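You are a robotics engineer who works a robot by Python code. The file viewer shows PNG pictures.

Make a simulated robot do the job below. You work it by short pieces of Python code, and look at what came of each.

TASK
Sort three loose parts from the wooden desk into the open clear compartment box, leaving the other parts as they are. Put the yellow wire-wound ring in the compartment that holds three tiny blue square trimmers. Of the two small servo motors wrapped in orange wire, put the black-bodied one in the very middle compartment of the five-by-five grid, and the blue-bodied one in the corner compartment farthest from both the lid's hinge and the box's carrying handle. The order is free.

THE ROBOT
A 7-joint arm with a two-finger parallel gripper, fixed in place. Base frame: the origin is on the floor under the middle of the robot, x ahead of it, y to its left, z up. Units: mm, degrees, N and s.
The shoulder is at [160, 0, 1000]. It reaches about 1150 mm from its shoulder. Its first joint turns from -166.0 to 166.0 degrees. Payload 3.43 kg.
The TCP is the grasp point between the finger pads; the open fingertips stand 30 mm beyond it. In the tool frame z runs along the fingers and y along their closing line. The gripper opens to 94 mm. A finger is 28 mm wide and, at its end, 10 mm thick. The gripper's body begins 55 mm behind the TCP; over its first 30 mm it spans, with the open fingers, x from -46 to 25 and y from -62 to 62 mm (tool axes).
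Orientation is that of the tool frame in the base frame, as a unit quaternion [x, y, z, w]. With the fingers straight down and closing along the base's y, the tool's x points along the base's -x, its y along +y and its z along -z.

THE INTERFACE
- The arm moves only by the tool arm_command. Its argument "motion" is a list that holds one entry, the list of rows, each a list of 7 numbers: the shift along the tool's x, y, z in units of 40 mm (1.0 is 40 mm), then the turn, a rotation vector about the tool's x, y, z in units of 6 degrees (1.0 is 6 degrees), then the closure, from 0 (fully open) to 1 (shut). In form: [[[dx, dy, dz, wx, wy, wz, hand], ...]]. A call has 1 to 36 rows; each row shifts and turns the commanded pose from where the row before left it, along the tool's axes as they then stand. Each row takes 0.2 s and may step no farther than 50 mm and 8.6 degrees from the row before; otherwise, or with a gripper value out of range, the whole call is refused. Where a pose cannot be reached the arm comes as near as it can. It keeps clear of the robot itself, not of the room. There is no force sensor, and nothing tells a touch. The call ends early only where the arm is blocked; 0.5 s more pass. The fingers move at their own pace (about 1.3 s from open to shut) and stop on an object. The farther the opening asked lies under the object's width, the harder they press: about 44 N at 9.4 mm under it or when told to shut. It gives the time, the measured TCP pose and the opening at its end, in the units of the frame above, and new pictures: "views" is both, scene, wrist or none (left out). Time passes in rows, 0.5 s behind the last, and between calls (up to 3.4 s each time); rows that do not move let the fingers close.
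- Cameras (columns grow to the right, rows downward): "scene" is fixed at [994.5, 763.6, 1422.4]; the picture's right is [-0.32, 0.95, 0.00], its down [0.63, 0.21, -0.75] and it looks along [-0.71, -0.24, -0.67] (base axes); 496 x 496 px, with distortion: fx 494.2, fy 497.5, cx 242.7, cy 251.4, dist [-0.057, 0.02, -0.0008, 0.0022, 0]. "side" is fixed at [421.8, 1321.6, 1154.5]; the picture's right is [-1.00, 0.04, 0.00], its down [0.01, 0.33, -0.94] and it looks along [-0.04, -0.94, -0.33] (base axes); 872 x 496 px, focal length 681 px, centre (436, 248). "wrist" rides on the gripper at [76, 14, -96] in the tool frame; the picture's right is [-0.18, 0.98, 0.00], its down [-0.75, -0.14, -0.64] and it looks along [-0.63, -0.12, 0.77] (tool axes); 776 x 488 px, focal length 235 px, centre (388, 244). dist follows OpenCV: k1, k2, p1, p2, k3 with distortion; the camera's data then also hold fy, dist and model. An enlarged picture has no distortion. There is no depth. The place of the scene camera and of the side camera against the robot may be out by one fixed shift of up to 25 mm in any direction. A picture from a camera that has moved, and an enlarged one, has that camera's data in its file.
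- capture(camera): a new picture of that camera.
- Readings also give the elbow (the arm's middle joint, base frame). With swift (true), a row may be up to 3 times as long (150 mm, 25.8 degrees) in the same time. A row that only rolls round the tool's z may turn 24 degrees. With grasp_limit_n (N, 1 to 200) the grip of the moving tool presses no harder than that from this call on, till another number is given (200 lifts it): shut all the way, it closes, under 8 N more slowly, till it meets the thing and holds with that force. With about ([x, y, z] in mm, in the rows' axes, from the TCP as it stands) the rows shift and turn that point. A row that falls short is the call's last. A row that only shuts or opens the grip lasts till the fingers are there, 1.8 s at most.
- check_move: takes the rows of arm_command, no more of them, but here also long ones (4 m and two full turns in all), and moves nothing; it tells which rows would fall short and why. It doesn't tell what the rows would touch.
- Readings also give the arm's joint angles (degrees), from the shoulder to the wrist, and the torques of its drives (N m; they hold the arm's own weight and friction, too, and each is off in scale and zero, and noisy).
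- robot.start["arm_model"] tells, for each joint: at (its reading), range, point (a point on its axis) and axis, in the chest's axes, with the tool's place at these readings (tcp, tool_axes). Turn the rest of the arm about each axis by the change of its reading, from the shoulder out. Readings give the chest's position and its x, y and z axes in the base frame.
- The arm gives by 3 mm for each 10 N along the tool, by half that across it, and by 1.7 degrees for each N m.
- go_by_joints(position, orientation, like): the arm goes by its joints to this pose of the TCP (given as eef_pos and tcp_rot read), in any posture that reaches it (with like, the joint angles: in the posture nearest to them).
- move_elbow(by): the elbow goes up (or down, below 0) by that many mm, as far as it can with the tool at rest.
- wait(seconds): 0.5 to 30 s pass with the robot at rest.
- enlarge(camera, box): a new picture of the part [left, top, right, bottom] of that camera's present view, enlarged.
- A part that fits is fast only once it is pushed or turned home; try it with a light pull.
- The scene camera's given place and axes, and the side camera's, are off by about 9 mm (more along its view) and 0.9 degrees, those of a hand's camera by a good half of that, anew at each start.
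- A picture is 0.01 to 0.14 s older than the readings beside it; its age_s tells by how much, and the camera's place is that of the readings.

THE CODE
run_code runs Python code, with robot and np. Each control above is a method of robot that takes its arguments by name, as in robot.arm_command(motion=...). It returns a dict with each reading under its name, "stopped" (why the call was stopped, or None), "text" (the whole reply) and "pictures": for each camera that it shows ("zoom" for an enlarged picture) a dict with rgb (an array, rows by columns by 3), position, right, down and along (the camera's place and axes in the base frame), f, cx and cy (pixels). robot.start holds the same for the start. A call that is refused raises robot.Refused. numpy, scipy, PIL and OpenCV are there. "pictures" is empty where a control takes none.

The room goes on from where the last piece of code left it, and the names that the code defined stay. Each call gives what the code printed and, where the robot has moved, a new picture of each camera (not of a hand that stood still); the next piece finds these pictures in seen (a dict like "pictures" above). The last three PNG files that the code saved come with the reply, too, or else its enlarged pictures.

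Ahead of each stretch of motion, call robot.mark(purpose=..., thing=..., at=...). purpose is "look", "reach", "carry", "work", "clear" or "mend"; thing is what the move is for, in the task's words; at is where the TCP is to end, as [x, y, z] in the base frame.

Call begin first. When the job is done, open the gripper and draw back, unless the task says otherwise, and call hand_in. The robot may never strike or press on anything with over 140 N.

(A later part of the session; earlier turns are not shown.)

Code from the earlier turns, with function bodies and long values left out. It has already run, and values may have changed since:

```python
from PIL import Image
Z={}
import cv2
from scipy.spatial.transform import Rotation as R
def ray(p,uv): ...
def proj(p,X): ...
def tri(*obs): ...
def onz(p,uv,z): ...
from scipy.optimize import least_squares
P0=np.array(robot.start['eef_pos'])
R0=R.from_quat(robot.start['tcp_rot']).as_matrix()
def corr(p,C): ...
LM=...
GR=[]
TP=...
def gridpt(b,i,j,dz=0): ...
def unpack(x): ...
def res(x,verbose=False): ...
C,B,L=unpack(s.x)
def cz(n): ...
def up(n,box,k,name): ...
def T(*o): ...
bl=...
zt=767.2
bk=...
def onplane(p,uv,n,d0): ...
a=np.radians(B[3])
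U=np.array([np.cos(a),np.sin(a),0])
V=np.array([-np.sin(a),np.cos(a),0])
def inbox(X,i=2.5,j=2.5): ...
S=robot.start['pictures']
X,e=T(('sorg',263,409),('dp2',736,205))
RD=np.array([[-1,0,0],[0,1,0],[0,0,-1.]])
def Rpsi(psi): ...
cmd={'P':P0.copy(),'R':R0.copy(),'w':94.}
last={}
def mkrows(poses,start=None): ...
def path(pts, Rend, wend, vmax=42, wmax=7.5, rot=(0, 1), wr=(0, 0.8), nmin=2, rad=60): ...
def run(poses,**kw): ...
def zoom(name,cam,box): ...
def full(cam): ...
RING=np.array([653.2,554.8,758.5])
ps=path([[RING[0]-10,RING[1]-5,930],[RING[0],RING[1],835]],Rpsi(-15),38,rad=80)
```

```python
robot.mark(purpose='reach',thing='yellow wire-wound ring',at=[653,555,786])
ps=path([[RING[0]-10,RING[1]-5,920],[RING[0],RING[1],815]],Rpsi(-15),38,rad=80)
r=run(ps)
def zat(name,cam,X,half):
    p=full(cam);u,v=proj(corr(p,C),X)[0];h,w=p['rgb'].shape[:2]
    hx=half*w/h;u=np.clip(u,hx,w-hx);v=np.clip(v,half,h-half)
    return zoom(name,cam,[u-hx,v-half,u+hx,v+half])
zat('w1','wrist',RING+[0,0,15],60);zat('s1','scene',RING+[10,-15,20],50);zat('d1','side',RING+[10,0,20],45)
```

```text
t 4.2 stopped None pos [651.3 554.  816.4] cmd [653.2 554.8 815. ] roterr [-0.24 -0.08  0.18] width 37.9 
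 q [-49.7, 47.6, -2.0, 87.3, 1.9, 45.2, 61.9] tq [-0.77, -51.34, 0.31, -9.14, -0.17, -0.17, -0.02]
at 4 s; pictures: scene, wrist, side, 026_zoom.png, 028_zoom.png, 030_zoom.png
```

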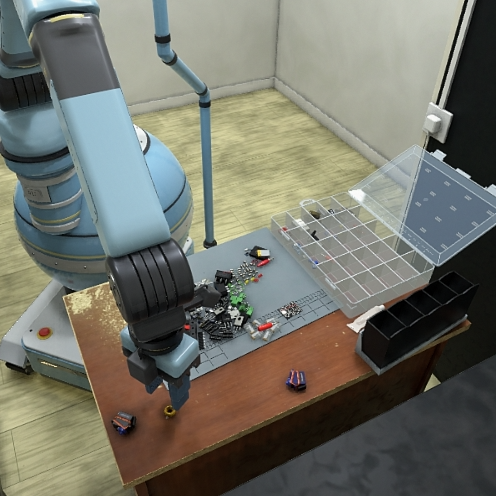

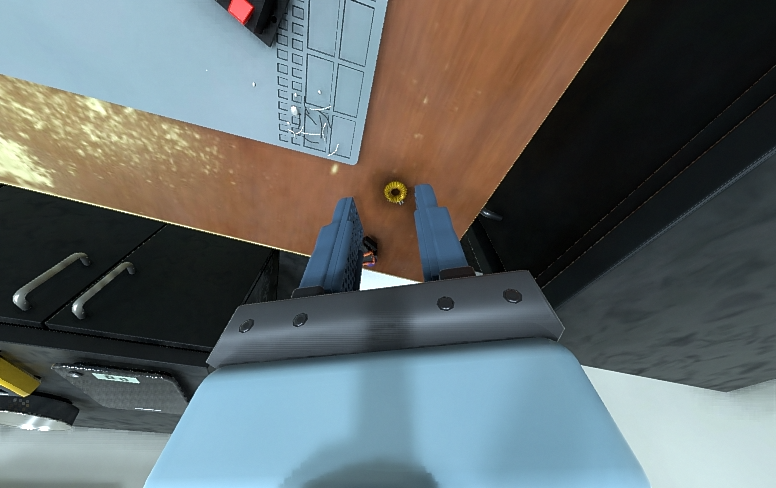

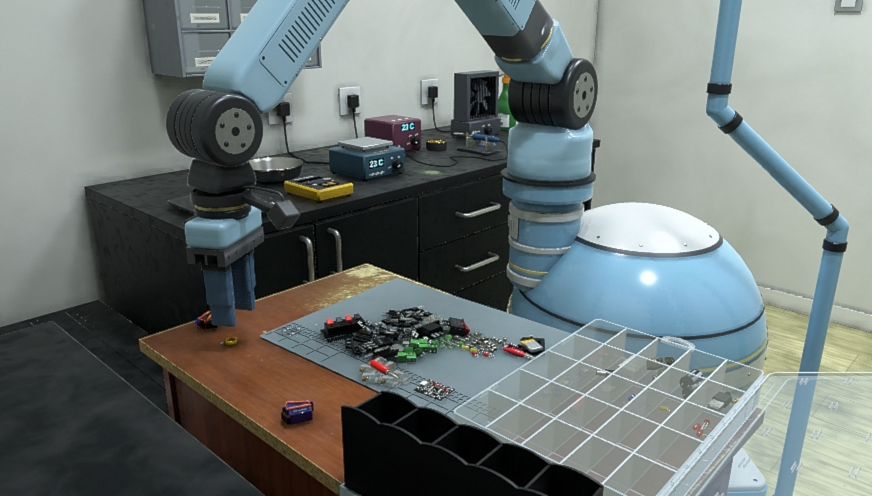

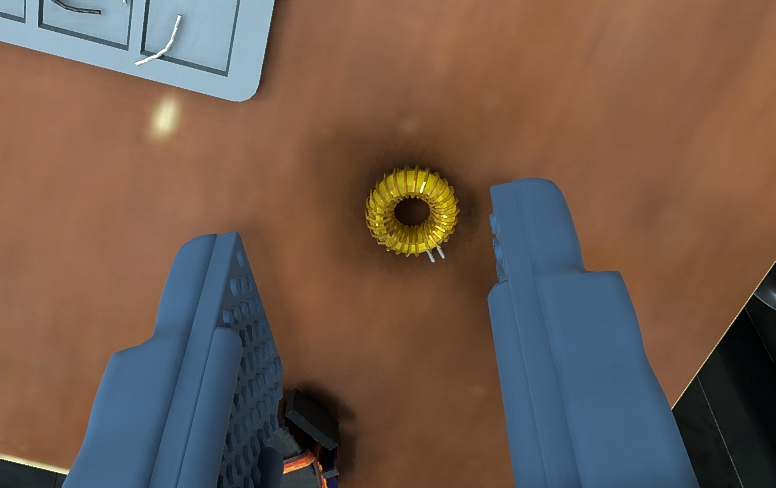

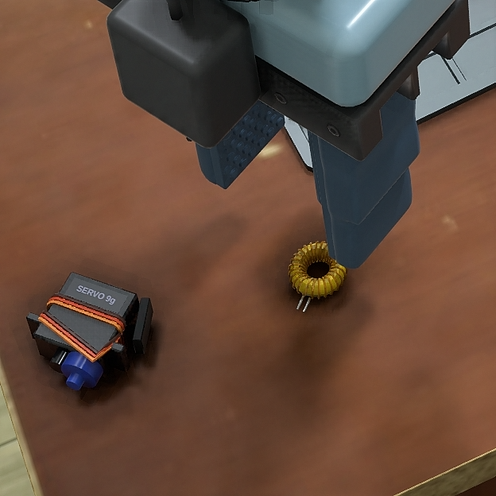

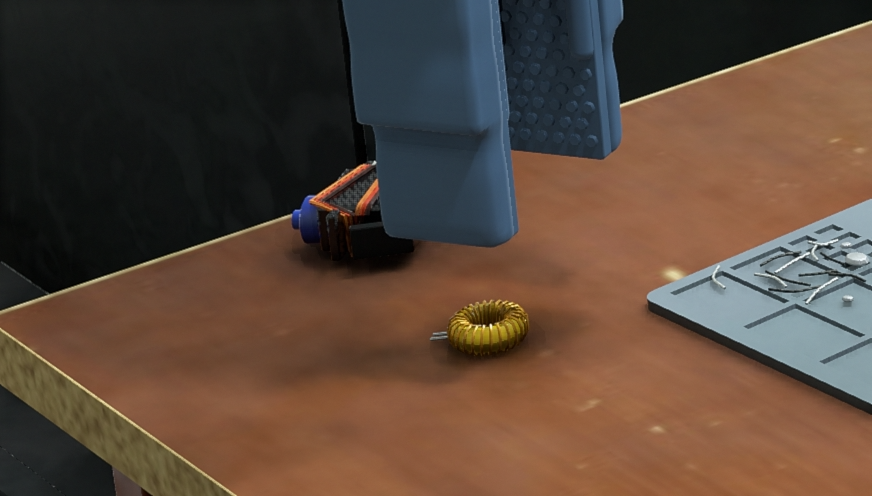

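```python
STOP=[dict(P=P0,R=R0,w=94.,cP=P0.copy(),cR=R0.copy()),dict(P=last['P'],R=last['R'],w=37.9,cP=cmd['P'].copy(),cR=cmd['R'].copy())]
for k in Z: Z[k]['stop']=1 if k in('w1','s1','d1') else 0
Z['W1']=full('wrist');Z['W1']['stop']=1
LM['ring']+=[('w1',412,209)]
LM['stain']+=[('w1',165,117)]
LM['wireend']=[('w1',137,64),('sp1',355,55),('dp1',748,294)]
LM['lead']=[('w1',443,259),('sp1',371,269),('dp1',367,390)]
LM['speck']+=[('W1',253.6,84.6)]
TP+=[('w1',(14,-19,30),238,231),('w1',(14,19,30),490,185),('w1',(-14,-19,30),284,377),
('d1',(14,-19,30),604,159),('d1',(14,19,30),519,236),('d1',(-14,29,30),383,237),('s1',(-14,-19,30),226,189),('s1',(-14,29,30),353,270),('s1',(14,29,30),413,203)]
def camz(n,C,D):
    p=Z[n];q=corr(p,C)
    if p['cam']=='wrist':
        d=D[p['stop']];Rr=R.from_rotvec(np.radians(d[3:])).as_matrix()
        q['position']=p['P']+d[:3]+Rr@(q['position']-p['P'])
        for a in('right','down','along'): q[a]=Rr@q[a]
    return q
def truepose(k,D): return STOP[k]['P']+D[k][:3],R.from_rotvec(np.radians(D[k][3:])).as_matrix()@STOP[k]['R']
def unpack(x):
    C={'scene':x[0:6],'side':x[6:12],'wrist':x[12:18]};b=x[18:24];n=len(LM)
    L={k:x[24+3*m:27+3*m] for m,k in enumerate(LM)}
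    return C,b,L,x[24+3*n:].reshape(-1,6)
def res(x,verbose=False):
    C,b,L,D=unpack(x);cc={};r=[]
    def cam(n):
        if n not in cc: cc[n]=camz(n,C,D)
        return cc[n]
    for k,obs in LM.items():
        for n,u,v in obs:
            e=proj(cam(n),L[k])[0]-(u,v);r+=list(e/(0.6 if n[0].isupper() else 2))
            if verbose and np.abs(e).max()>2: print(k,n,e)
    for n,i,j,u,v in GR:
        e=proj(cam(n),gridpt(b,i,j))[0]-(u,v);r+=list(e/(1.5 if 0<i<5 and 0<j<5 else 4))
        if verbose and np.abs(e).max()>2.5: print(n,i,j,e)
    for n,t,u,v in TP:
        P,Rm=truepose(Z[n]['stop'],D)
        e=proj(cam(n),P+Rm@np.array(t))[0]-(u,v);r+=list(e/(4 if n[0]=='w' else 3))
        if verbose and np.abs(e).max()>3: print(n,t,e)
    for c in('scene','side'): r+=list(C[c][:3]/12)+list(C[c][3:]/0.7)
    r+=list(C['wrist'][:3]/3.5)+list(C['wrist'][3:]/0.4)
    r+=list(D[:,:3].ravel()/1.0)+list(D[:,3:].ravel()/0.15)
    return np.array(r)
D=np.zeros((1,6))
def BA(verbose=True):
    global C,B,L,D,U,V
    D0=np.zeros((len(STOP),6));D0[:len(D)]=D
    x0=np.r_[C['scene'],C['side'],C['wrist'],B,np.concatenate([L[k] if k in L else tri(*[(camz(n,C,D0),(u,v)) for n,u,v in o])[0] for k,o in LM.items()]),D0.ravel()]
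    s=least_squares(res,x0,loss='soft_l1');C,B,L,D=unpack(s.x);res(s.x,verbose)
    a=np.radians(B[3]);U=np.array([np.cos(a),np.sin(a),0]);V=np.array([-np.sin(a),np.cos(a),0])
    print('C',C,'\nB',B)
    for k in range(len(STOP)):
        P,Rm=truepose(k,D);print(k,'true',P,'true-read',D[k],'true-cmd',P-STOP[k]['cP'],np.degrees(R.from_matrix(Rm@STOP[k]['cR'].T).as_rotvec()))
def cz(n): return camz(n,C,D)
BA();print(L)
```

```text
black wp [-2.79  2.81]
ring w1 [0.37 5.89]
wireend w1 [-0.33 -2.43]
lead w1 [ 0.36 -2.86]
sbox3 5 2 [2.68 1.84]
sbox3 5 3 [2.69 1.95]
dbox 4 0 [-3.25 -2.29]
wbox 4 0 [-4.19  1.83]
wbox 3 0 [-4.73  3.  ]
wbox 5 2 [ 3.49 -0.87]
wfL (14, -47, 30) [3.87 3.35]
wfL (-14, -47, 30) [6.2 6.4]
wfR (14, 47, 30) [-0.66  7.35]
w1 (14, -19, 30) [ 2.3  -8.31]
w1 (14, 19, 30) [-3.3  -4.44]
w1 (-14, -19, 30) [  1.44 -10.24]
d1 (14, 19, 30) [ 3.52 -4.89]
s1 (-14, 29, 30) [0.72 3.16]
C {'scene': array([-1.62, 12.15, -8.67,  0.52,  0.46, -0.18]), 'side': array([ -0.72,   7.33, -12.54,  -0.36,   0.23,   1.05]), 'wrist': array([ 3.95,  1.74, -6.43,  0.12, -0.12,  0.09])} 
B [227.66 745.34 792.52  47.19  54.73  38.62]
0 true [ 361.94  394.89 1101.71] true-read [ 1.04  0.29 -0.59 -0.   -0.08  0.01] true-cmd [ 1.04  0.29 -0.59] [-0.   -0.08  0.01]
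1 true [650.3  553.59 817.19] true-read [-1.   -0.41  0.79 -0.02  0.05 -0.05] true-cmd [-2.9  -1.21  2.19] [-0.26 -0.03  0.13]
{'deskc': array([508.68, 272.41, 751.84]), 'matc': array([456.73, 343.7 , 753.97]), 'blue': array([558.46, 715.07, 764.56]), 'black': array([709.96, 511.22, 764.98]), 'ring': array([656.47, 557.21, 757.7 ]), 'mat2': array([624.78, 539.46, 753.26]), 'speck': array([558.81, 510.25, 754.27]), 'stain': array([622.65, 523.28, 751.27]), 'wireend': array([611.43, 525.82, 754.45]), 'lead': array([670.  , 557.99, 752.33])}
at 4 s; pictures: none, as the robot has not moved
```

```python
for n,uv in [('wfL',(425,83)),('wfR',(186,103)),('w1',(238,231)),('w1',(490,185)),('wfL',(514,279)),('w1',(284,377))]:
    p=Z[n];print(n,p['f'],p['cx'],p['cy'],388+(uv[0]-p['cx'])*234.7/p['f'],244+(uv[1]-p['cy'])*234.7/p['f'])
for n in('wfL','w1','W1'):
    p=Z[n];print(n,p['R'].T@(p['position']-p['P']),1000*p['R'].T@p['right'],1000*p['R'].T@p['down'],1000*p['R'].T@p['along'])
print(last['r']['tcp_rot'])
```

```text
wfL 1396.6 882.0 321.4 311.2007017041386 203.93664614062726
wfR 1396.6 -248.8 499.9 461.06856651868827 177.3005656594587
w1 953.5 381.9 422.8 352.57962244362875 196.78923964341897
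w1 953.5 381.9 422.8 414.6083586785527 185.46653382275827
wfL 1396.6 882.0 321.4 326.1572390090219 236.87463840756124
w1 953.5 381.9 422.8 363.90232826428945 232.72652333508128
wfL [ 76.97  14.35 -95.4 ] [-187.57  982.33    0.8 ] [-753.71 -143.41 -641.3 ] [-629.86 -120.86  767.3 ]
w1 [ 75.39  13.77 -95.54] [-182.27  983.33   -0.39] [-754.81 -140.23 -640.7 ] [-630.12 -116.48  767.71]
W1 [ 75.39  13.77 -95.54] [-182.27  983.33   -0.39] [-754.81 -140.23 -640.7 ] [-630.12 -116.48  767.71]
[0.129, 0.992, -0.002, 0.001]
at 4 s; pictures: none, as the robot has not moved
```

```python
def axes(p): return np.stack([p['right'],p['down'],p['along']],1)
WC=R.from_matrix([Z[n]['R'].T@axes(Z[n]) for n in('wfL','w1')]).mean().as_matrix();WP=np.array([76.1,14.05,-95.6])
def camz(n,C,D):
    p=Z[n]
    if p['cam']!='wrist': return corr(p,C)
    q=dict(p);P,Rm=truepose(p['stop'],D);c=C['wrist']
    q['position']=P+Rm@(WP+c[:3]);A=Rm@R.from_rotvec(np.radians(c[3:])).as_matrix()@WC
    q['right'],q['down'],q['along']=A.T
    return q
def camread(k,n):
    p=Z[n];Rm=axes(p)@WC.T;STOP[k]['kR']=Rm;STOP[k]['kP']=p['position']-Rm@WP
camread(0,'wfL');camread(1,'w1')
res0=res
def res(x,verbose=False):
    r=list(res0(x,verbose));C,b,L,D=unpack(x);E=[];ER=[]
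    for k,s in enumerate(STOP):
        P,Rm=truepose(k,D)
        r+=list((P-s['kP'])/1.0)+list(np.degrees(R.from_matrix(Rm@s['kR'].T).as_rotvec())/0.15)
        E.append(P-s['cP'])
    E=np.array(E);r+=list(((E-E.mean(0))/0.7).ravel())
    return np.array(r)
LM['ring']=[o for o in LM['ring'] if o[0]!='w1']
BA();print(L)
print('ring by wrist',onz(cz('w1'),(412,211),L['stain'][2]+3.5))
```

```text
black wp [-3.77  3.72]
stain w1 [-0.4   2.53]
sbox3 5 2 [2.53 1.89]
sbox3 5 3 [2.54 1.99]
dbox 4 0 [-3.31 -2.23]
wbox 4 0 [-3.96  1.65]
wbox 3 0 [-4.02  2.39]
wbox 5 2 [ 3.2  -0.62]
sgrip (-14, 47, 30) [-3.63 -2.11]
sgrip (-14, 57, 30) [-3.5  -0.14]
wfL (-14, -47, 30) [4.17 2.95]
wfR (-14, 47, 30) [-2.75 -5.44]
w1 (14, -19, 30) [ 4.18 -1.54]
w1 (-14, -19, 30) [ 3.53 -4.91]
d1 (14, 19, 30) [ 2.53 -5.63]
s1 (-14, 29, 30) [0.41 3.12]
C {'scene': array([ 1.98, 12.61, -5.27,  0.57,  0.44, -0.31]), 'side': array([ -0.1 ,  13.37, -10.94,  -0.34,   0.2 ,   0.95]), 'wrist': array([ 4.32,  1.61, -6.26,  0.03, -0.14,  0.15])} 
B [226.17 747.94 791.39  47.07  55.06  38.9 ]
0 true [ 360.48  394.52 1102.37] true-read [-0.42 -0.08  0.07 -0.01 -0.04 -0.09] true-cmd [-0.42 -0.08  0.07] [-0.01 -0.04 -0.09]
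1 true [651.62 553.94 816.24] true-read [ 0.32 -0.06 -0.16 -0.    0.02  0.07] true-cmd [-1.58 -0.86  1.24] [-0.25 -0.06  0.26]
{'deskc': array([508.33, 272.  , 750.68]), 'matc': array([456.2 , 343.63, 752.8 ]), 'blue': array([559.15, 716.79, 763.4 ]), 'black': array([711.32, 511.26, 763.85]), 'ring': array([657.81, 557.57, 756.65]), 'mat2': array([625.64, 539.83, 751.99]), 'speck': array([559.07, 510.94, 752.97]), 'stain': array([623.3 , 523.73, 749.98]), 'wireend': array([612.01, 526.28, 753.17]), 'lead': array([671.09, 558.39, 750.97])}
ring by wrist [657.62 557.47 753.48]
at 4 s; pictures: none, as the robot has not moved
```

```python
def line(a,p,A,Bp,col,k=1):
    q=(proj(p,np.array([A,Bp]))+.5)*k-.5
    if np.abs(q).max()<1e4: cv2.line(a,tuple(np.int32(q[0]*16)),tuple(np.int32(q[1]*16)),col,1,cv2.LINE_AA,4)
def poly(a,p,pts,col,k=1):
    for m in range(len(pts)): line(a,p,pts[m],pts[(m+1)%len(pts)],col,k)
def fingers(P,Rm,w,zs=(30,)):
    return [[P+Rm@np.array([x,s*y,z]) for x,y in[(-14,w/2),(14,w/2),(14,w/2+10),(-14,w/2+10)]] for s in(-1,1) for z in zs]
def overlay(n,name,extra=[],grid=False,fing=True):
    p=cz(n);a=np.ascontiguousarray(Z[n]['rgb']).copy();k=Z[n]['stop'];P,Rm=truepose(k,D)
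    if fing:
        for f in fingers(P,Rm,STOP[k]['w']): poly(a,p,f,(255,0,0))
    if grid:
        for m in range(6):
            for t in range(5):
                line(a,p,gridpt(B,m,t),gridpt(B,m,t+1),(255,0,255));line(a,p,gridpt(B,t,m),gridpt(B,t+1,m),(255,0,255))
    for e in extra: poly(a,p,e,(0,255,0))
    Image.fromarray(a).save(name)
circ=lambda c,r:[c+r*np.array([np.cos(t),np.sin(t),0]) for t in np.linspace(0,2*np.pi,24,endpoint=False)]
RING=np.array([657.7,557.5,753.6])
for n in('w1','s1','d1'): overlay(n,n+'.png',[circ(RING,9)])
```

```text
at 4 s; pictures: w1.png, s1.png, d1.png
```

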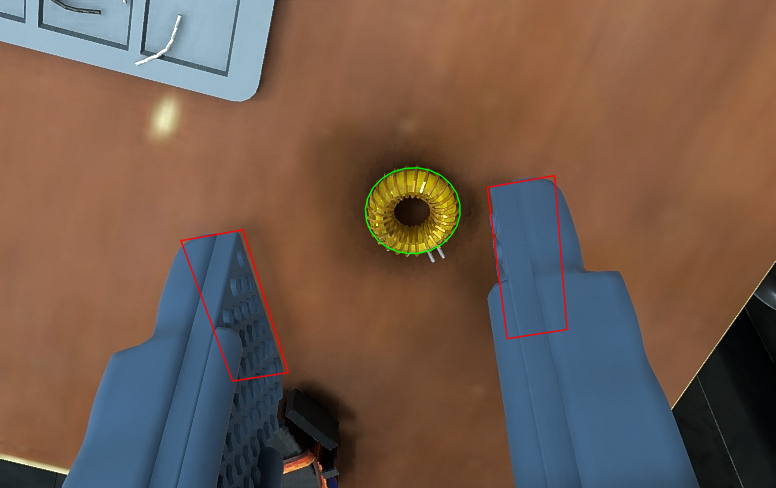

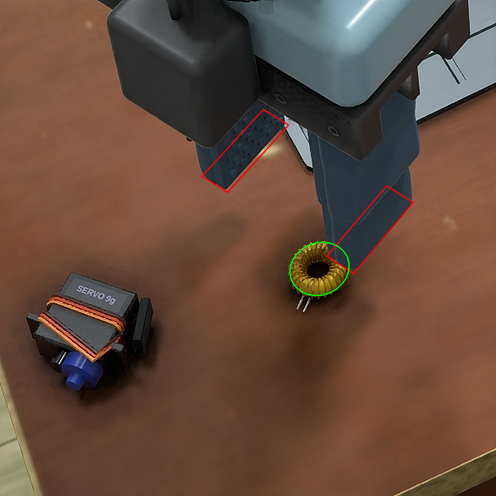

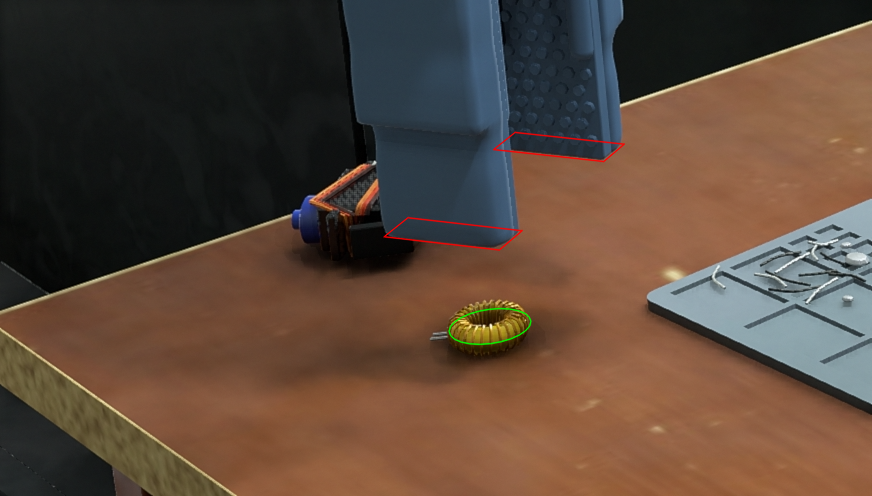

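```python
def off(k=-1):
    k=k%len(STOP);return truepose(k,D)[0]-STOP[k]['cP']
def hold(w,n=1): return [(cmd['P'].copy(),cmd['R'].copy(),w)]*n
robot.mark(purpose='reach',thing='yellow wire-wound ring',at=[657.6,557.5,781.5])
tgt=np.array([657.6,557.5,781.6])-off()
ps=path([tgt+[0,0,15],tgt],Rpsi(-15),32,vmax=14,rad=12)
ps+=[(ps[-1][0],ps[-1][1],32),(ps[-1][0],ps[-1][1],0),(ps[-1][0],ps[-1][1],0)]
r=run(ps,grasp_limit_n=15)
def newstop(w=None):
    STOP.append(dict(P=last['P'].copy(),R=last['R'].copy(),w=last['r']['width'] if w is None else w,cP=cmd['P'].copy(),cR=cmd['R'].copy()));k=len(STOP)-1
    Z['W%d'%k]=full('wrist');Z['W%d'%k]['stop']=k;camread(k,'W%d'%k)
    global D
    D=np.vstack([D,np.r_[(STOP[k]['kP']-STOP[k]['P'])/2,0,0,0]]);return k
def zat(name,cam,X,half):
    k=len(STOP)-1
    p=cz({'wrist':'W%d'%k,'scene':'S','side':'D'}[cam]);u,v=proj(p,X)[0];h,w=p['rgb'].shape[:2]
    hx=half*w/h;u=np.clip(u,hx,w-hx);v=np.clip(v,half,h-half)
    q=zoom(name,cam,[u-hx,v-half,u+hx,v+half]);q['stop']=k;return q
k=newstop()
zat('w2','wrist',RING,45);zat('d2','side',RING+[0,0,10],41)
```

```text
t 7.3 stopped None pos [657.8 557.1 781.1] cmd [659.18 558.36 780.36] roterr [-0.24 -0.08 -0.17] width 16.8 
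 q [-49.6, 50.9, -2.1, 85.9, 2.1, 43.3, 62.0] tq [-0.57, -53.32, 0.51, -8.73, -0.14, -0.2, -0.06]
at 7 s; pictures: scene, wrist, side, 035_zoom.png, 036_zoom.png
```

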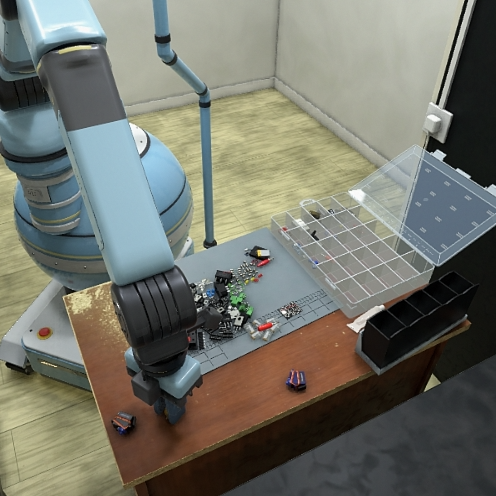

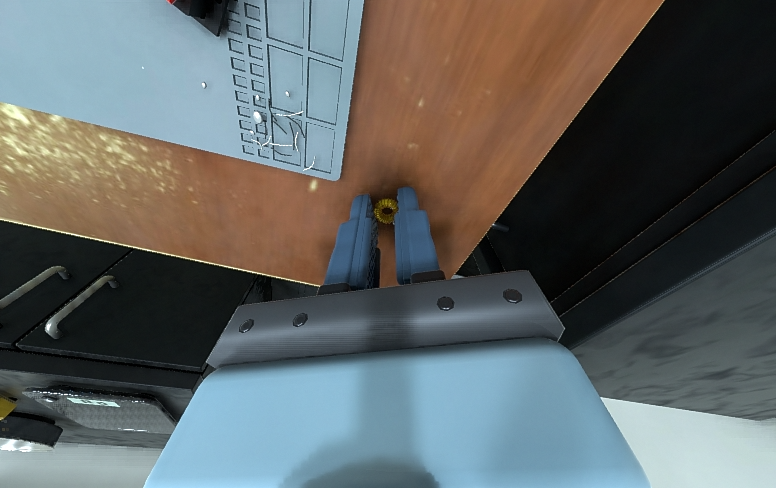

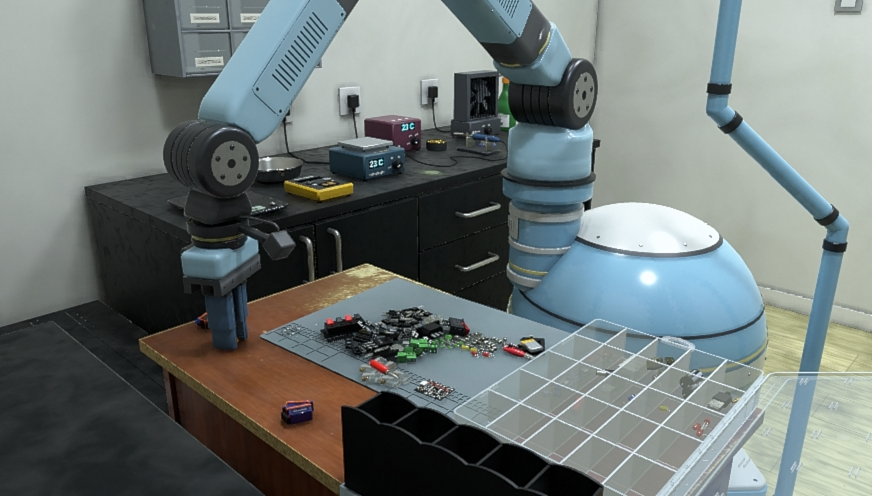

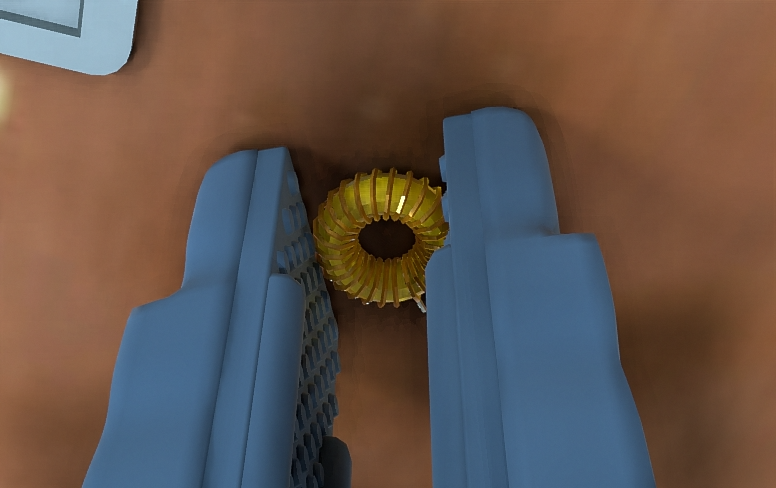

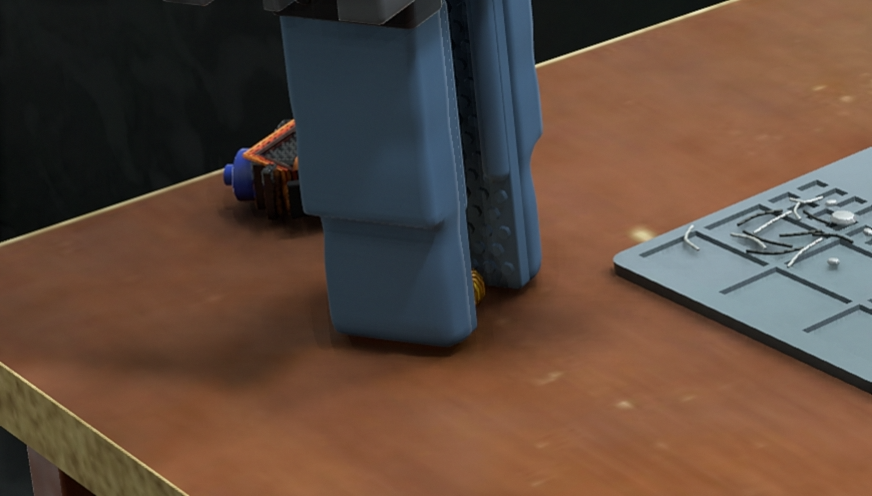

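```python
LM['wireend']+=[('d2',694,225)] if False else []
c=gridpt(B,2.5,.5);PSI=B[3]-90
tgt=c+3*U+[0,0,30+18]
robot.mark(purpose='carry',thing='yellow wire-wound ring',at=list(map(float,c+3*U+[0,0,5])))
o=off(1)
ps=path([cmd['P']+[0,0,105],np.r_[(tgt-o)[:2],895],tgt-o],Rpsi(PSI),0,rad=[70,50],rot=(0.08,0.85))
print(len(ps))
r=run(ps)
k=newstop()
zat('w3','wrist',c+[0,0,-10],70);zat('s3','scene',c+[0,0,0],45);zat('d3','side',c+[0,0,0],60)
```

```text
17
t 11.0 stopped None pos [286.4 697.9 838.8] cmd [286.75 698.01 838.15] roterr [-0.04 -0.11  0.22] width 16.8 
 q [-85.6, 43.4, -8.5, 93.1, 8.1, 44.2, 116.3] tq [-0.6, -50.45, -0.39, -8.39, -0.05, -0.24, -0.04]
at 11 s; pictures: scene, wrist, side, 040_zoom.png, 041_zoom.png, 042_zoom.png
```

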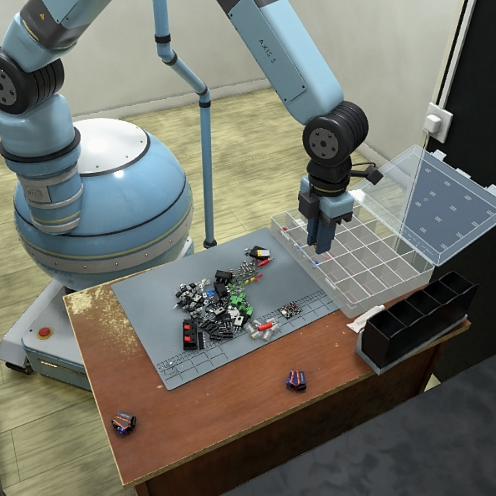

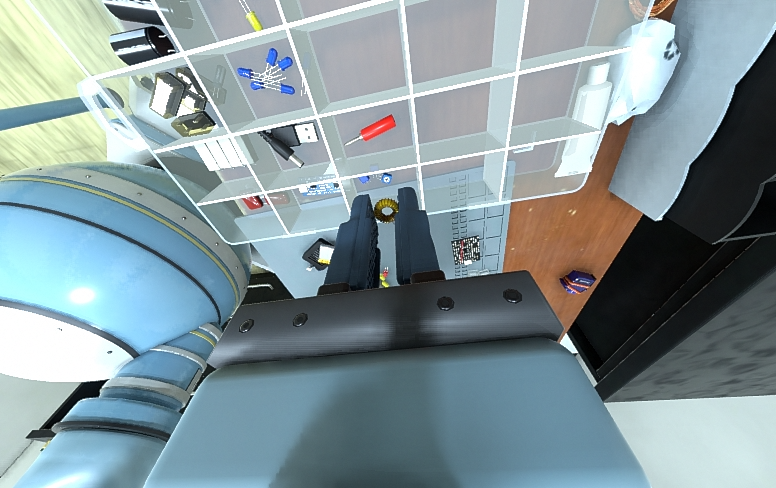

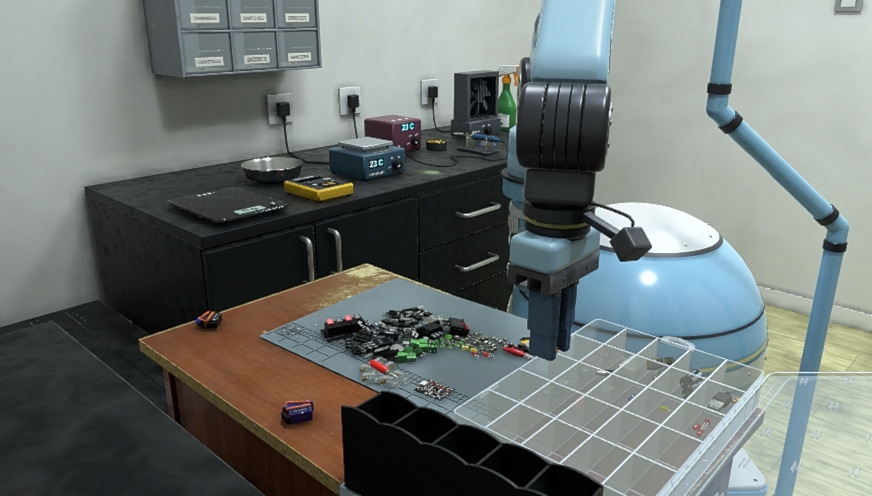

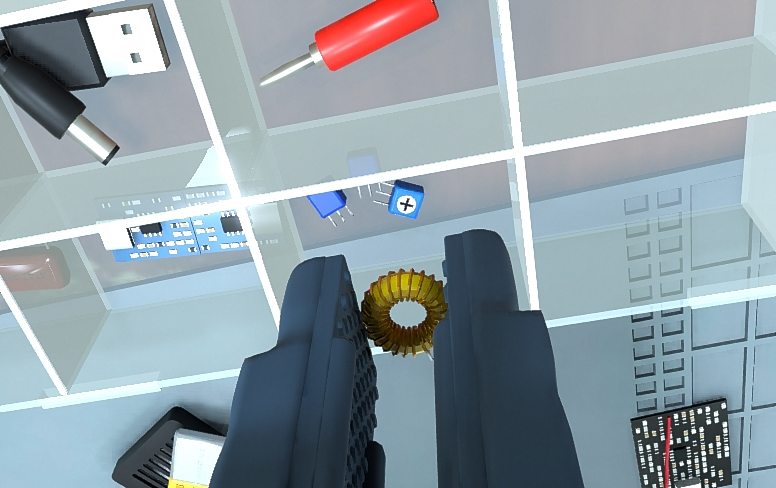

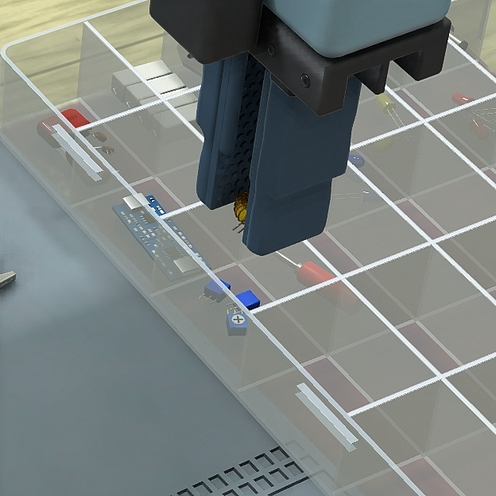

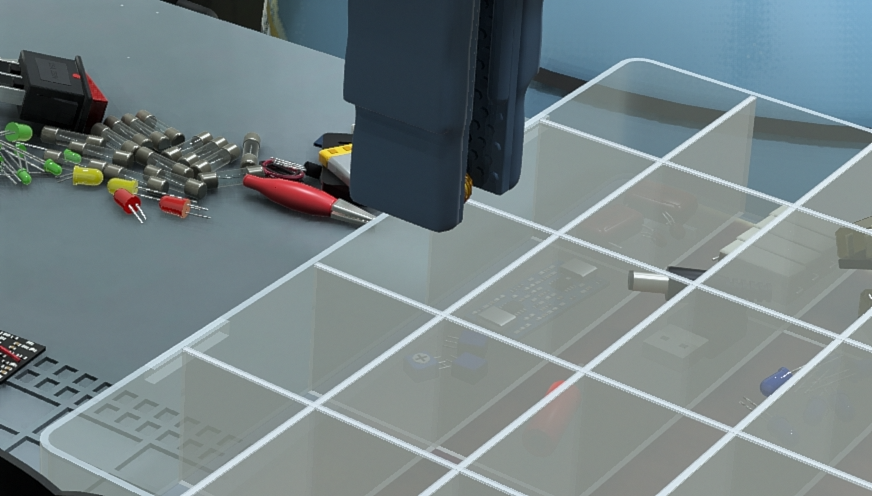

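```python
for n,box in (('w3a',[270,0,540,170]),('w3b',[400,70,640,221])):
    zoom(n,'wrist',box)['stop']=3
overlay('w3','w3o.png',grid=True)
for n in('w3a','w3b'): Image.fromarray(Z[n]['rgb']).save(n+'.png')
```

```text
at 11 s; pictures: w3o.png, w3a.png, w3b.png
```

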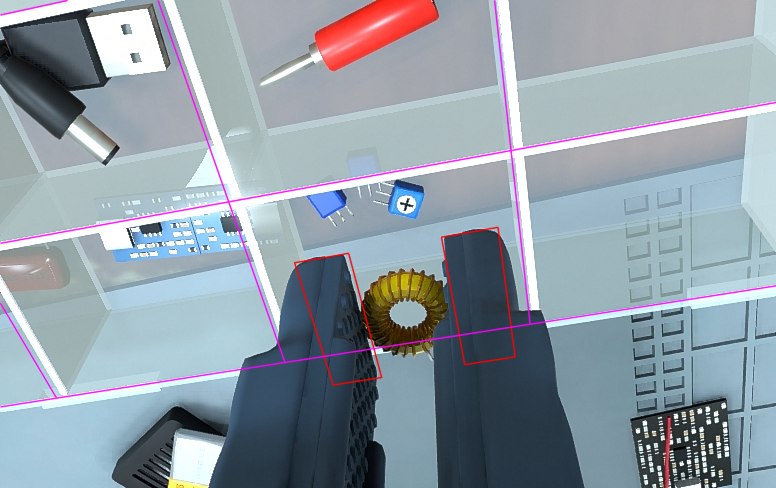

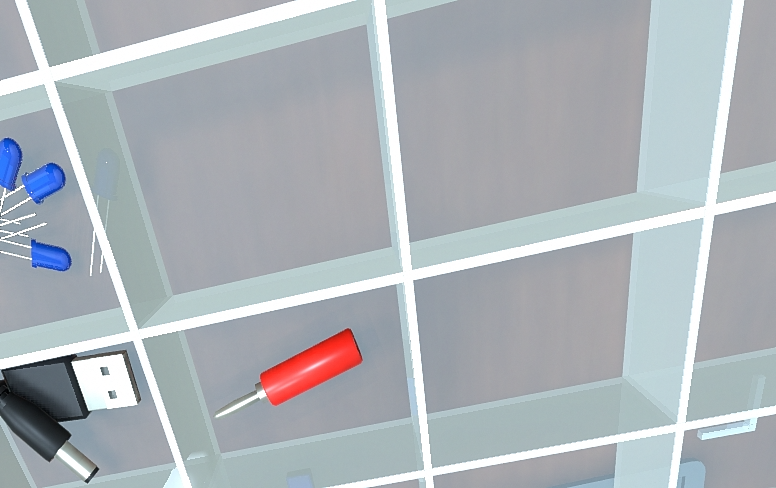

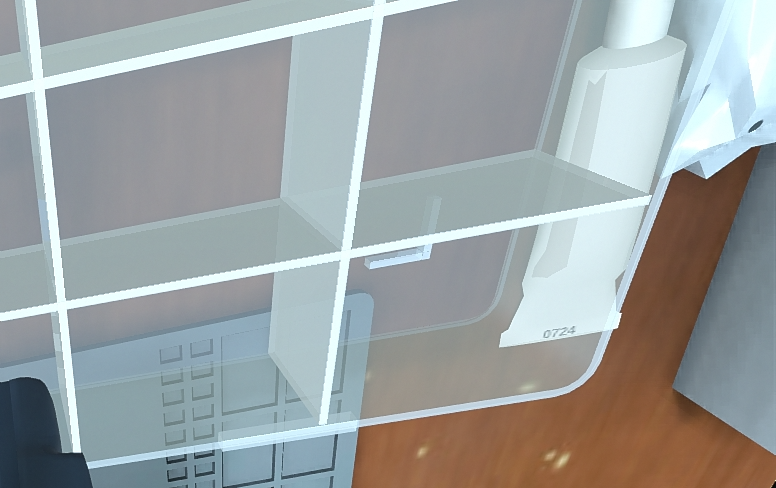

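```python
GR+=[('w3',2,1,237,203),('w3',3,1,517,152),('w3a',2,3,46,75),('w3a',2,2,134,335),('w3a',3,2,408,275),('w3a',4,2,711,210),('w3a',3,1,429,473),('w3a',4,1,680,428),
('w3b',3,2,38,85),('w3b',4,2,378,12),('w3b',3,1,62,305),('w3b',4,1,345,254),
('s3',3,1,342,276),('s3',3,2,432,241),('s3',4,1,443,376),('d3',2,1,558,234),('d3',3,1,443,315),('d3',4,1,313,405),('d3',2,2,694,282),('d3',3,2,583,370),('d3',4,2,459,467),('d3',1,1,661,162),('d3',3,3,735,431),('d3',1,2,794,205)]
GR=[g for g in GR if 0<g[1]<5 and 0<g[2]<5]
hw=8.4
TP+=[('w3',(14,-hw,30),344,254),('w3',(14,hw,30),445,236),('d3',(14,-hw,30),503,196),('d3',(-14,hw+10,30),352,205),('s3',(-14,hw,30),242,246),('s3',(-14,-hw,30),217,210),('s3',(14,hw+10,30),326,233),
('w2',(14,-hw,30),288,147),('w2',(14,hw,30),443,118),('d2',(14,-hw,30),521,289)]
LM['trim']=[('w3',407,204),('s3',238,320),('d3',421,359),('sbox2',256,397),('wbox',157,3)]
LM['stain']+=[('W2',313.8,185)]
LM['speck']+=[('W2',203.6,84.8)]
BA();print(L)
print('trim',inbox(L['trim'],2.5,.5))
for uv in [(326,198),(363,160)]: print(inbox(onz(cz('w3'),uv,L['trim'][2]),2.5,.5))
print('walls',[inbox(onz(cz('w3b'),uv,B[2]),4.5,.5) for uv in[(658,200),(610,335),(520,400),(400,419),(150,457)]])
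print('floor', [inbox(onplane(cz('w3b'),uv,V,gridpt(B,0,1)@V+.85),4.5,.5) for uv in[(284,199),(537,151)]])
P,Rm=truepose(3,D);print('tcp',inbox(P,2.5,.5))
```

```text
black wp [-3.19  3.69]
stain sp1 [ 2.37 -0.9 ]
trim wbox [ 0.62 -2.12]
sgrip (14, -47, 30) [ 2.09 -3.21]
sgrip (-14, 47, 30) [-3.71 -2.07]
sgrip (-14, 57, 30) [-3.55 -0.07]
sgrip (14, 57, 30) [-1.36 -3.03]
wfL (14, -47, 30) [ 3.3 -2.2]
wfL (-14, -47, 30) [5.44 1.46]
wfR (-14, 47, 30) [-3.81 -6.87]
w1 (14, -19, 30) [ 4.63 -2.22]
w1 (14, 19, 30) [-3.01  1.13]
w1 (-14, -19, 30) [ 3.91 -5.92]
d1 (14, 19, 30) [ 2.33 -5.59]
s1 (-14, -19, 30) [1.29 3.32]
s1 (-14, 29, 30) [0.89 3.5 ]
w3 (14, -8.4, 30) [ 4.37 -1.72]
w3 (14, 8.4, 30) [-4.12  0.13]
d3 (-14, 18.4, 30) [-3.81 -8.1 ]
s3 (-14, 8.4, 30) [ 0.17 -5.77]
s3 (-14, -8.4, 30) [-3.38  1.38]
w2 (14, -8.4, 30) [ 5.73 -3.95]
w2 (14, 8.4, 30) [-5.12 -0.11]
C {'scene': array([ 0.78, 11.54, -4.32,  0.63,  0.32, -0.36]), 'side': array([  0.33,  12.67, -11.48,  -0.35,   0.17,   0.93]), 'wrist': array([ 4.39,  1.77, -6.78,  0.07, -0.11,  0.19])} 
B [227.02 748.1  791.41  47.11  55.01  38.9 ]
0 true [ 360.59  394.77 1102.18] true-read [-0.31  0.17 -0.12 -0.01 -0.04 -0.15] true-cmd [-0.31  0.17 -0.12] [-0.01 -0.04 -0.15]
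1 true [651.69 553.93 816.37] true-read [ 0.39 -0.07 -0.03  0.    0.02  0.08] true-cmd [-1.51 -0.87  1.37] [-0.24 -0.07  0.26]
2 true [658.11 557.55 781.84] true-read [ 0.31  0.45  0.74 -0.01  0.01 -0.03] true-cmd [-1.07 -0.81  1.49] [-0.25 -0.08 -0.2 ]
3 true [285.79 697.77 839.66] true-read [-0.61 -0.13  0.86 -0.05 -0.03  0.08] true-cmd [-0.96 -0.23  1.51] [-0.09 -0.14  0.3 ]
{'deskc': array([508.27, 271.77, 750.49]), 'matc': array([456.21, 343.51, 752.62]), 'blue': array([559.35, 716.63, 763.47]), 'black': array([711.32, 511.06, 763.95]), 'ring': array([657.86, 557.42, 756.76]), 'mat2': array([625.71, 539.74, 752.09]), 'speck': array([558.94, 510.71, 753.09]), 'stain': array([623.24, 523.7 , 750.  ]), 'wireend': array([612.07, 526.14, 753.24]), 'lead': array([671.16, 558.3 , 751.14]), 'trim': array([286.64, 695.32, 758.9 ])}
trim [  1.9  -1.8 -32.5]
[-16.38   3.5  -32.5 ]
[ -5.74  10.88 -32.5 ]
walls [array([27.95, 19.13,  0.  ]), array([28.57, -7.51,  0.  ]), array([ 14.47, -20.05,   0.  ]), array([-10.6 , -20.16,   0.  ]), array([-65.85, -19.96,   0.  ])]
floor [array([-27.84,  20.3 , -35.71]), array([ 25.98,  20.3 , -35.53])]
tcp [ 3.12  0.49 48.25]
at 11 s; pictures: none, as the robot has not moved
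```

```python
c=gridpt(B,2.5,.5);PSI=B[3]-90
tgt=c+3.4*U+1.2*V+[0,0,30-25]
ps=path([tgt-off()],Rpsi(PSI-0.15),0,vmax=14)
r=run(ps)
robot.mark(purpose='clear',thing='yellow wire-wound ring',at=list(map(float,tgt)))
r=run(hold(22.5,2))
k=newstop()
zat('w4','wrist',c+[0,0,-20],70);zat('s4','scene',c+[0,0,-10],42);zat('d4','side',c+[0,0,-10],45)
```

```text
t 12.4 stopped None pos [284.9 698.4 795.7] cmd [286.42 698.69 794.89] roterr [-0.15 -0.06 -0.14] width 16.8 
 q [-85.4, 46.8, -8.1, 93.3, 8.9, 40.6, 116.3] tq [-0.36, -50.15, -0.54, -8.15, -0.08, -0.3, -0.06]
t 13.1 stopped None pos [285.2 698.5 796. ] cmd [286.42 698.69 794.89] roterr [-0.15 -0.06 -0.14] width 23.0 
 q [-85.4, 46.8, -8.0, 93.2, 8.9, 40.7, 116.3] tq [-0.69, -50.73, -0.92, -8.12, -0.15, -0.21, -0.02]
at 13 s; pictures: scene, wrist, side, 049_zoom.png, 050_zoom.png, 051_zoom.png
```

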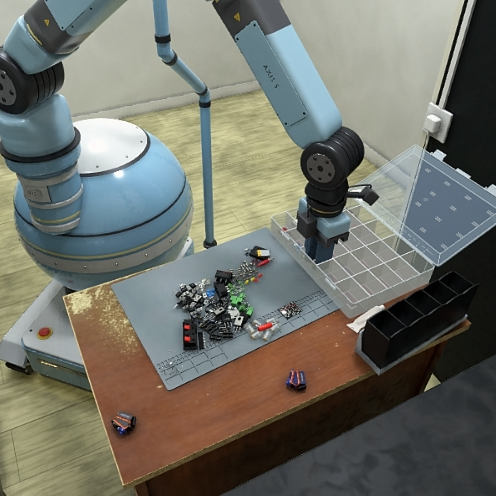

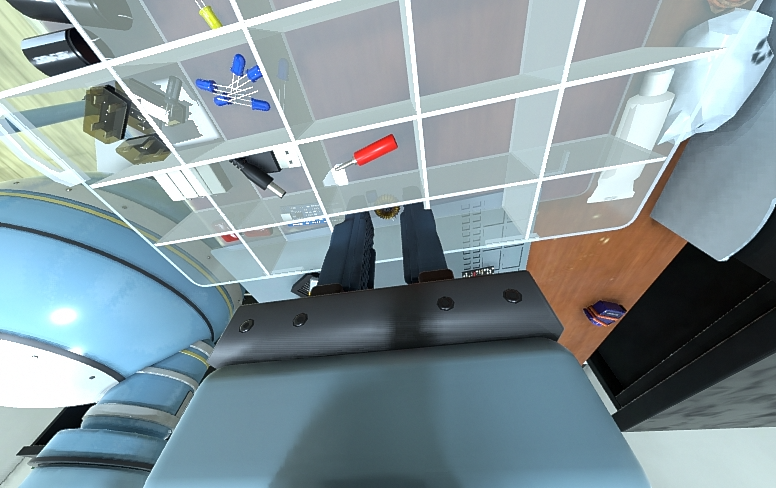

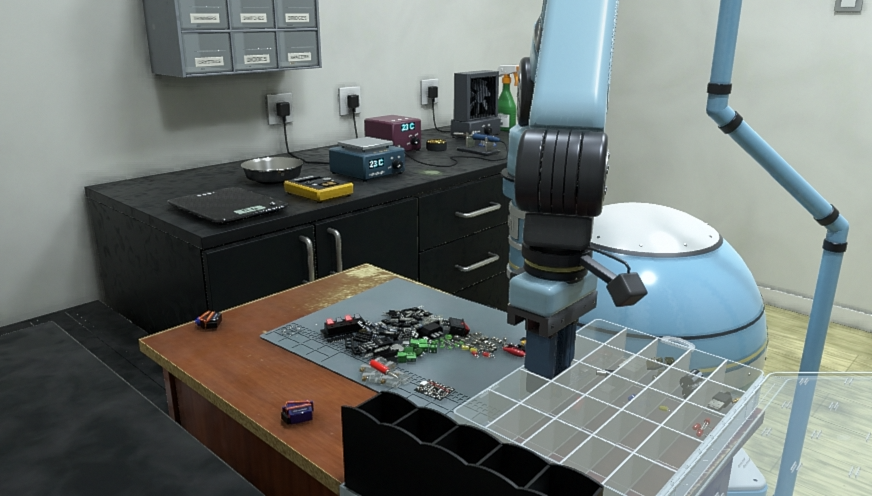

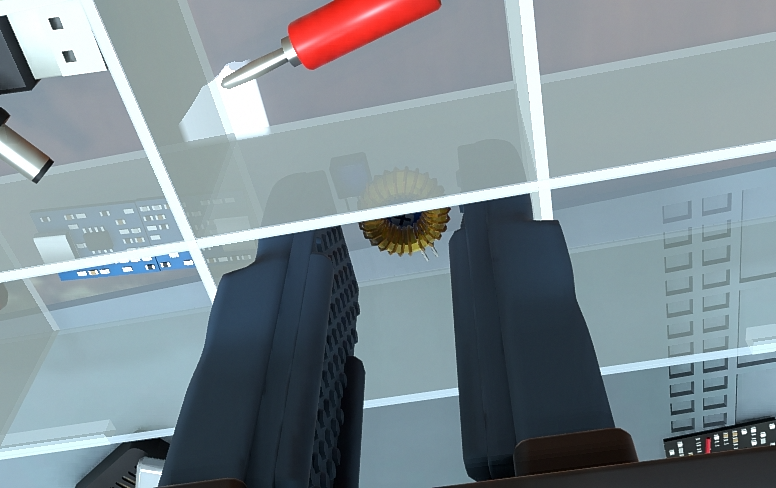

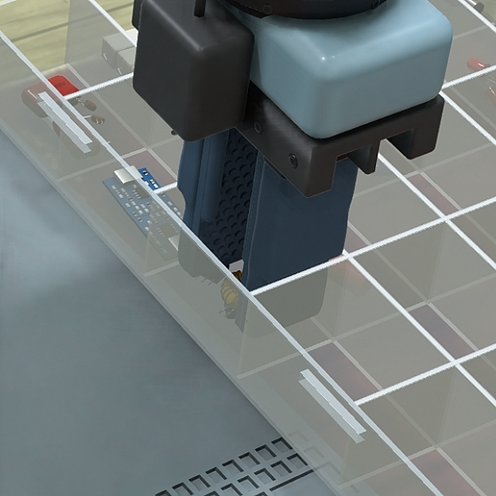

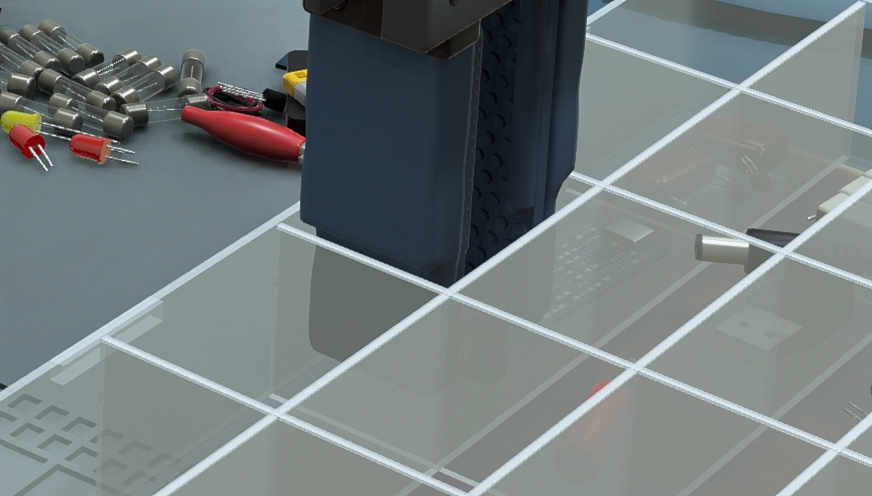

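```python
GR+=[('w4',2,1,192,247),('w4',3,1,544,185)]
TP+=[('w4',(14,11.5,30),456,148)]
BA(False)
def T(*o): return tri(*[(cz(n),(u,v)) for n,u,v in o])
zt=762.6
def frame(n,cs):
    q=np.array([onz(cz(n),uv,zt) for uv in cs])  # top-left(-a,s22), (-a,0), (+a,0), (+a,s22)
    s=(q[0]-q[1]+q[3]-q[2]);a=(q[2]-q[1]+q[3]-q[0]);print('len',np.linalg.norm(s)/2,np.linalg.norm(a)/2,'yaws',np.degrees(np.arctan2(s[1],s[0])),np.degrees(np.arctan2(a[1],a[0]))-90)
    th=np.arctan2(s[1]-a[0],s[0]+a[1]);Sx=np.array([np.cos(th),np.sin(th),0]);Ax=np.array([-np.sin(th),np.cos(th),0])
    o=q.mean(0)-Sx*11;o[2]=750;return o,Sx,Ax,np.degrees(th)
FB=frame('sp2',[(207,187),(291,186),(302,259),(215,259)])
FK=frame('sp1',[(71,294),(112,224),(185,249),(143,320)])
def ins(F,X): d=X-F[0];return np.array([d@F[1],d@F[2],d[2]])
print(FB,FK)
for k,o in {'c1':(('sp2',291,186),('dp2',524,238),('wblue',504,141)),'c2':(('sp2',302,259),('dp2',362,273),('wblue',518,278)),'c1low':(('dp2',527,308),('wblue',449,109)),
'tab1':(('sp2',228,172),('dp2',532,168),('wblue',365,176)),'tab2':(('sp2',242,274),('dp2',307,218),('wblue',392,361)),'shaft':(('sp2',184,254),('wblue',246,330)),
'plug1':(('sp2',257,287),('dp2',297,250),('wblue',415,352)),'plug2':(('sp2',307,273),('dp2',345,294)),'plug3':(('sp2',302,266),('dp2',359,289))}.items():
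    X,e=T(*o);print('blue',k,ins(FB,X),e)
for k,o in {'c1':(('sp1',112,224),('dp1',374,166)),'c2':(('sp1',185,249),('dp1',337,216)),'tab2':(('sp1',168,314),('dp1',232,226)),'shaft':(('sp1',115,349),('dp1',185,232)),'plug1':(('sp1',189,301),('dp1',263,246)),'plug2':(('sp1',199,254),('dp1',341,237))}.items():
    X,e=T(*o);print('black',k,ins(FK,X),e)
print('tab1',ins(FK,onz(cz('sp1'),(63,275),zt)))
```

```text
C {'scene': array([ 0.53, 11.3 , -4.34,  0.64,  0.31, -0.36]), 'side': array([  0.35,  12.18, -11.53,  -0.35,   0.17,   0.93]), 'wrist': array([ 4.45,  1.7 , -6.69,  0.04, -0.14,  0.2 ])} 
B [227.29 748.05 791.55  47.12  54.96  38.88]
0 true [ 360.67  394.8  1102.11] true-read [-0.23  0.2  -0.19 -0.02 -0.03 -0.14] true-cmd [-0.23  0.2  -0.19] [-0.02 -0.03 -0.14]
1 true [651.71 553.93 816.48] true-read [ 0.41 -0.07  0.08  0.    0.02  0.08] true-cmd [-1.49 -0.87  1.48] [-0.24 -0.07  0.27]
2 true [658.14 557.55 781.97] true-read [ 0.34  0.45  0.87 -0.01  0.01 -0.03] true-cmd [-1.04 -0.81  1.61] [-0.25 -0.08 -0.2 ]
3 true [286.04 697.73 839.77] true-read [-0.36 -0.17  0.97 -0.06 -0.04  0.08] true-cmd [-0.72 -0.27  1.62] [-0.1  -0.15  0.31]
4 true [285.15 698.49 796.4 ] true-read [-0.05 -0.01  0.4   0.05  0.   -0.02] true-cmd [-1.27 -0.2   1.5 ] [-0.1  -0.06 -0.16]
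len 22.470321777573425 22.225125148930708 yaws -70.78583020948584 -69.99790852789029
len 21.755812589115127 21.88383420197789 yaws -1.2783864624333199 -1.0065026721726724
(array([541.62, 734.73, 750.  ]), array([ 0.34, -0.94,  0.  ]), array([0.94, 0.34, 0.  ]), np.float64(-70.39403064906293)) (array([686.86, 501.3 , 750.  ]), array([ 1.  , -0.02,  0.  ]), array([0.02, 1.  , 0.  ]), np.float64(-1.1420457663362924))
blue c1 [ -0.17 -10.99  12.47] [0.2, 0.3, 0.4]
blue c2 [-0.52 11.5  12.38] [0.3, 0.5, 0.4]
blue c1low [  0.15 -10.68   0.87] [0.4, 0.4]
blue tab1 [ 16.29 -15.38  13.07] [0.0, 0.3, 0.3]
blue tab2 [15.52 16.18 12.78] [0.5, 0.5, 0.3]
blue shaft [29.68  5.86  7.18] [0.2, 0.2]
blue plug1 [11.62 18.38 10.34] [0.4, 0.4, 0.3]
blue plug2 [-1.68 13.91  9.9 ] [0.2, 0.2]
blue plug3 [-0.68 11.76  9.68] [0.3, 0.3]
black c1 [  0.36 -10.92  12.83] [0.1, 0.1]
black c2 [ 0.43 11.43 13.16] [0.1, 0.1]
black tab2 [18.15 16.12 13.09] [0.3, 0.3]
black shaft [29.86  6.25  7.75] [0.4, 0.4]
black plug1 [11.98 18.56 10.42] [0.1, 0.1]
black plug2 [-0.88 14.51 10.4 ] [0.1, 0.1]
tab1 [ 17.8  -15.67  12.6 ]
at 13 s; pictures: none, as the robot has not moved
```

```python
GK=FK[0]+FK[1]*14.9+FK[2]*(-1.8)+[0,0,34.5]
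print(GK)
o=off(2)
pre=GK-o+[0,0,28]
ps=path([cmd['P']+[0,0,110],np.r_[pre[:2],890],pre],Rpsi(FK[3]-90),42,rad=[62,55],rot=(0.1,0.88),wr=(0.3,0.8))
print(len(ps),[np.round(p[0]-cmd['P'],1) for p in ps[:5]],[round(p[2],1) for p in ps[:7]])
robot.mark(purpose='reach',thing='black-bodied servo motor',at=list(map(float,GK)))
r=run(ps)
k=newstop()
X=FK[0]+FK[1]*15+[0,0,10]
zat('w5','wrist',X+[0,0,8],60);zat('s5','scene',gridpt(B,2.5,.5,-25),42);zat('d5','side',X+[0,0,15],45)
```

```text
[701.72 499.2  784.5 ]
20 [array([0., 0., 4.]), array([ 0. ,  0. , 16.2]), array([ 0. ,  0. , 36.4]), array([ 1.2, -0.6, 64.6]), array([16.1, -7.7, 96.1])] [np.float64(22.5), np.float64(22.5), np.float64(22.5), np.float64(22.5), np.float64(22.5), np.float64(22.5), np.float64(24.4)]
t 17.4 stopped None pos [702.2 498.4 812.2] cmd [702.75 500.01 810.89] roterr [ 0.08 -0.08  0.01] width 41.9 
 q [-55.3, 49.1, -19.5, 88.1, 20.4, 46.2, 119.0] tq [-0.55, -52.3, -2.97, -8.31, -0.09, -0.29, -0.05]
at 17 s; pictures: scene, wrist, side, 055_zoom.png, 056_zoom.png, 057_zoom.png
```

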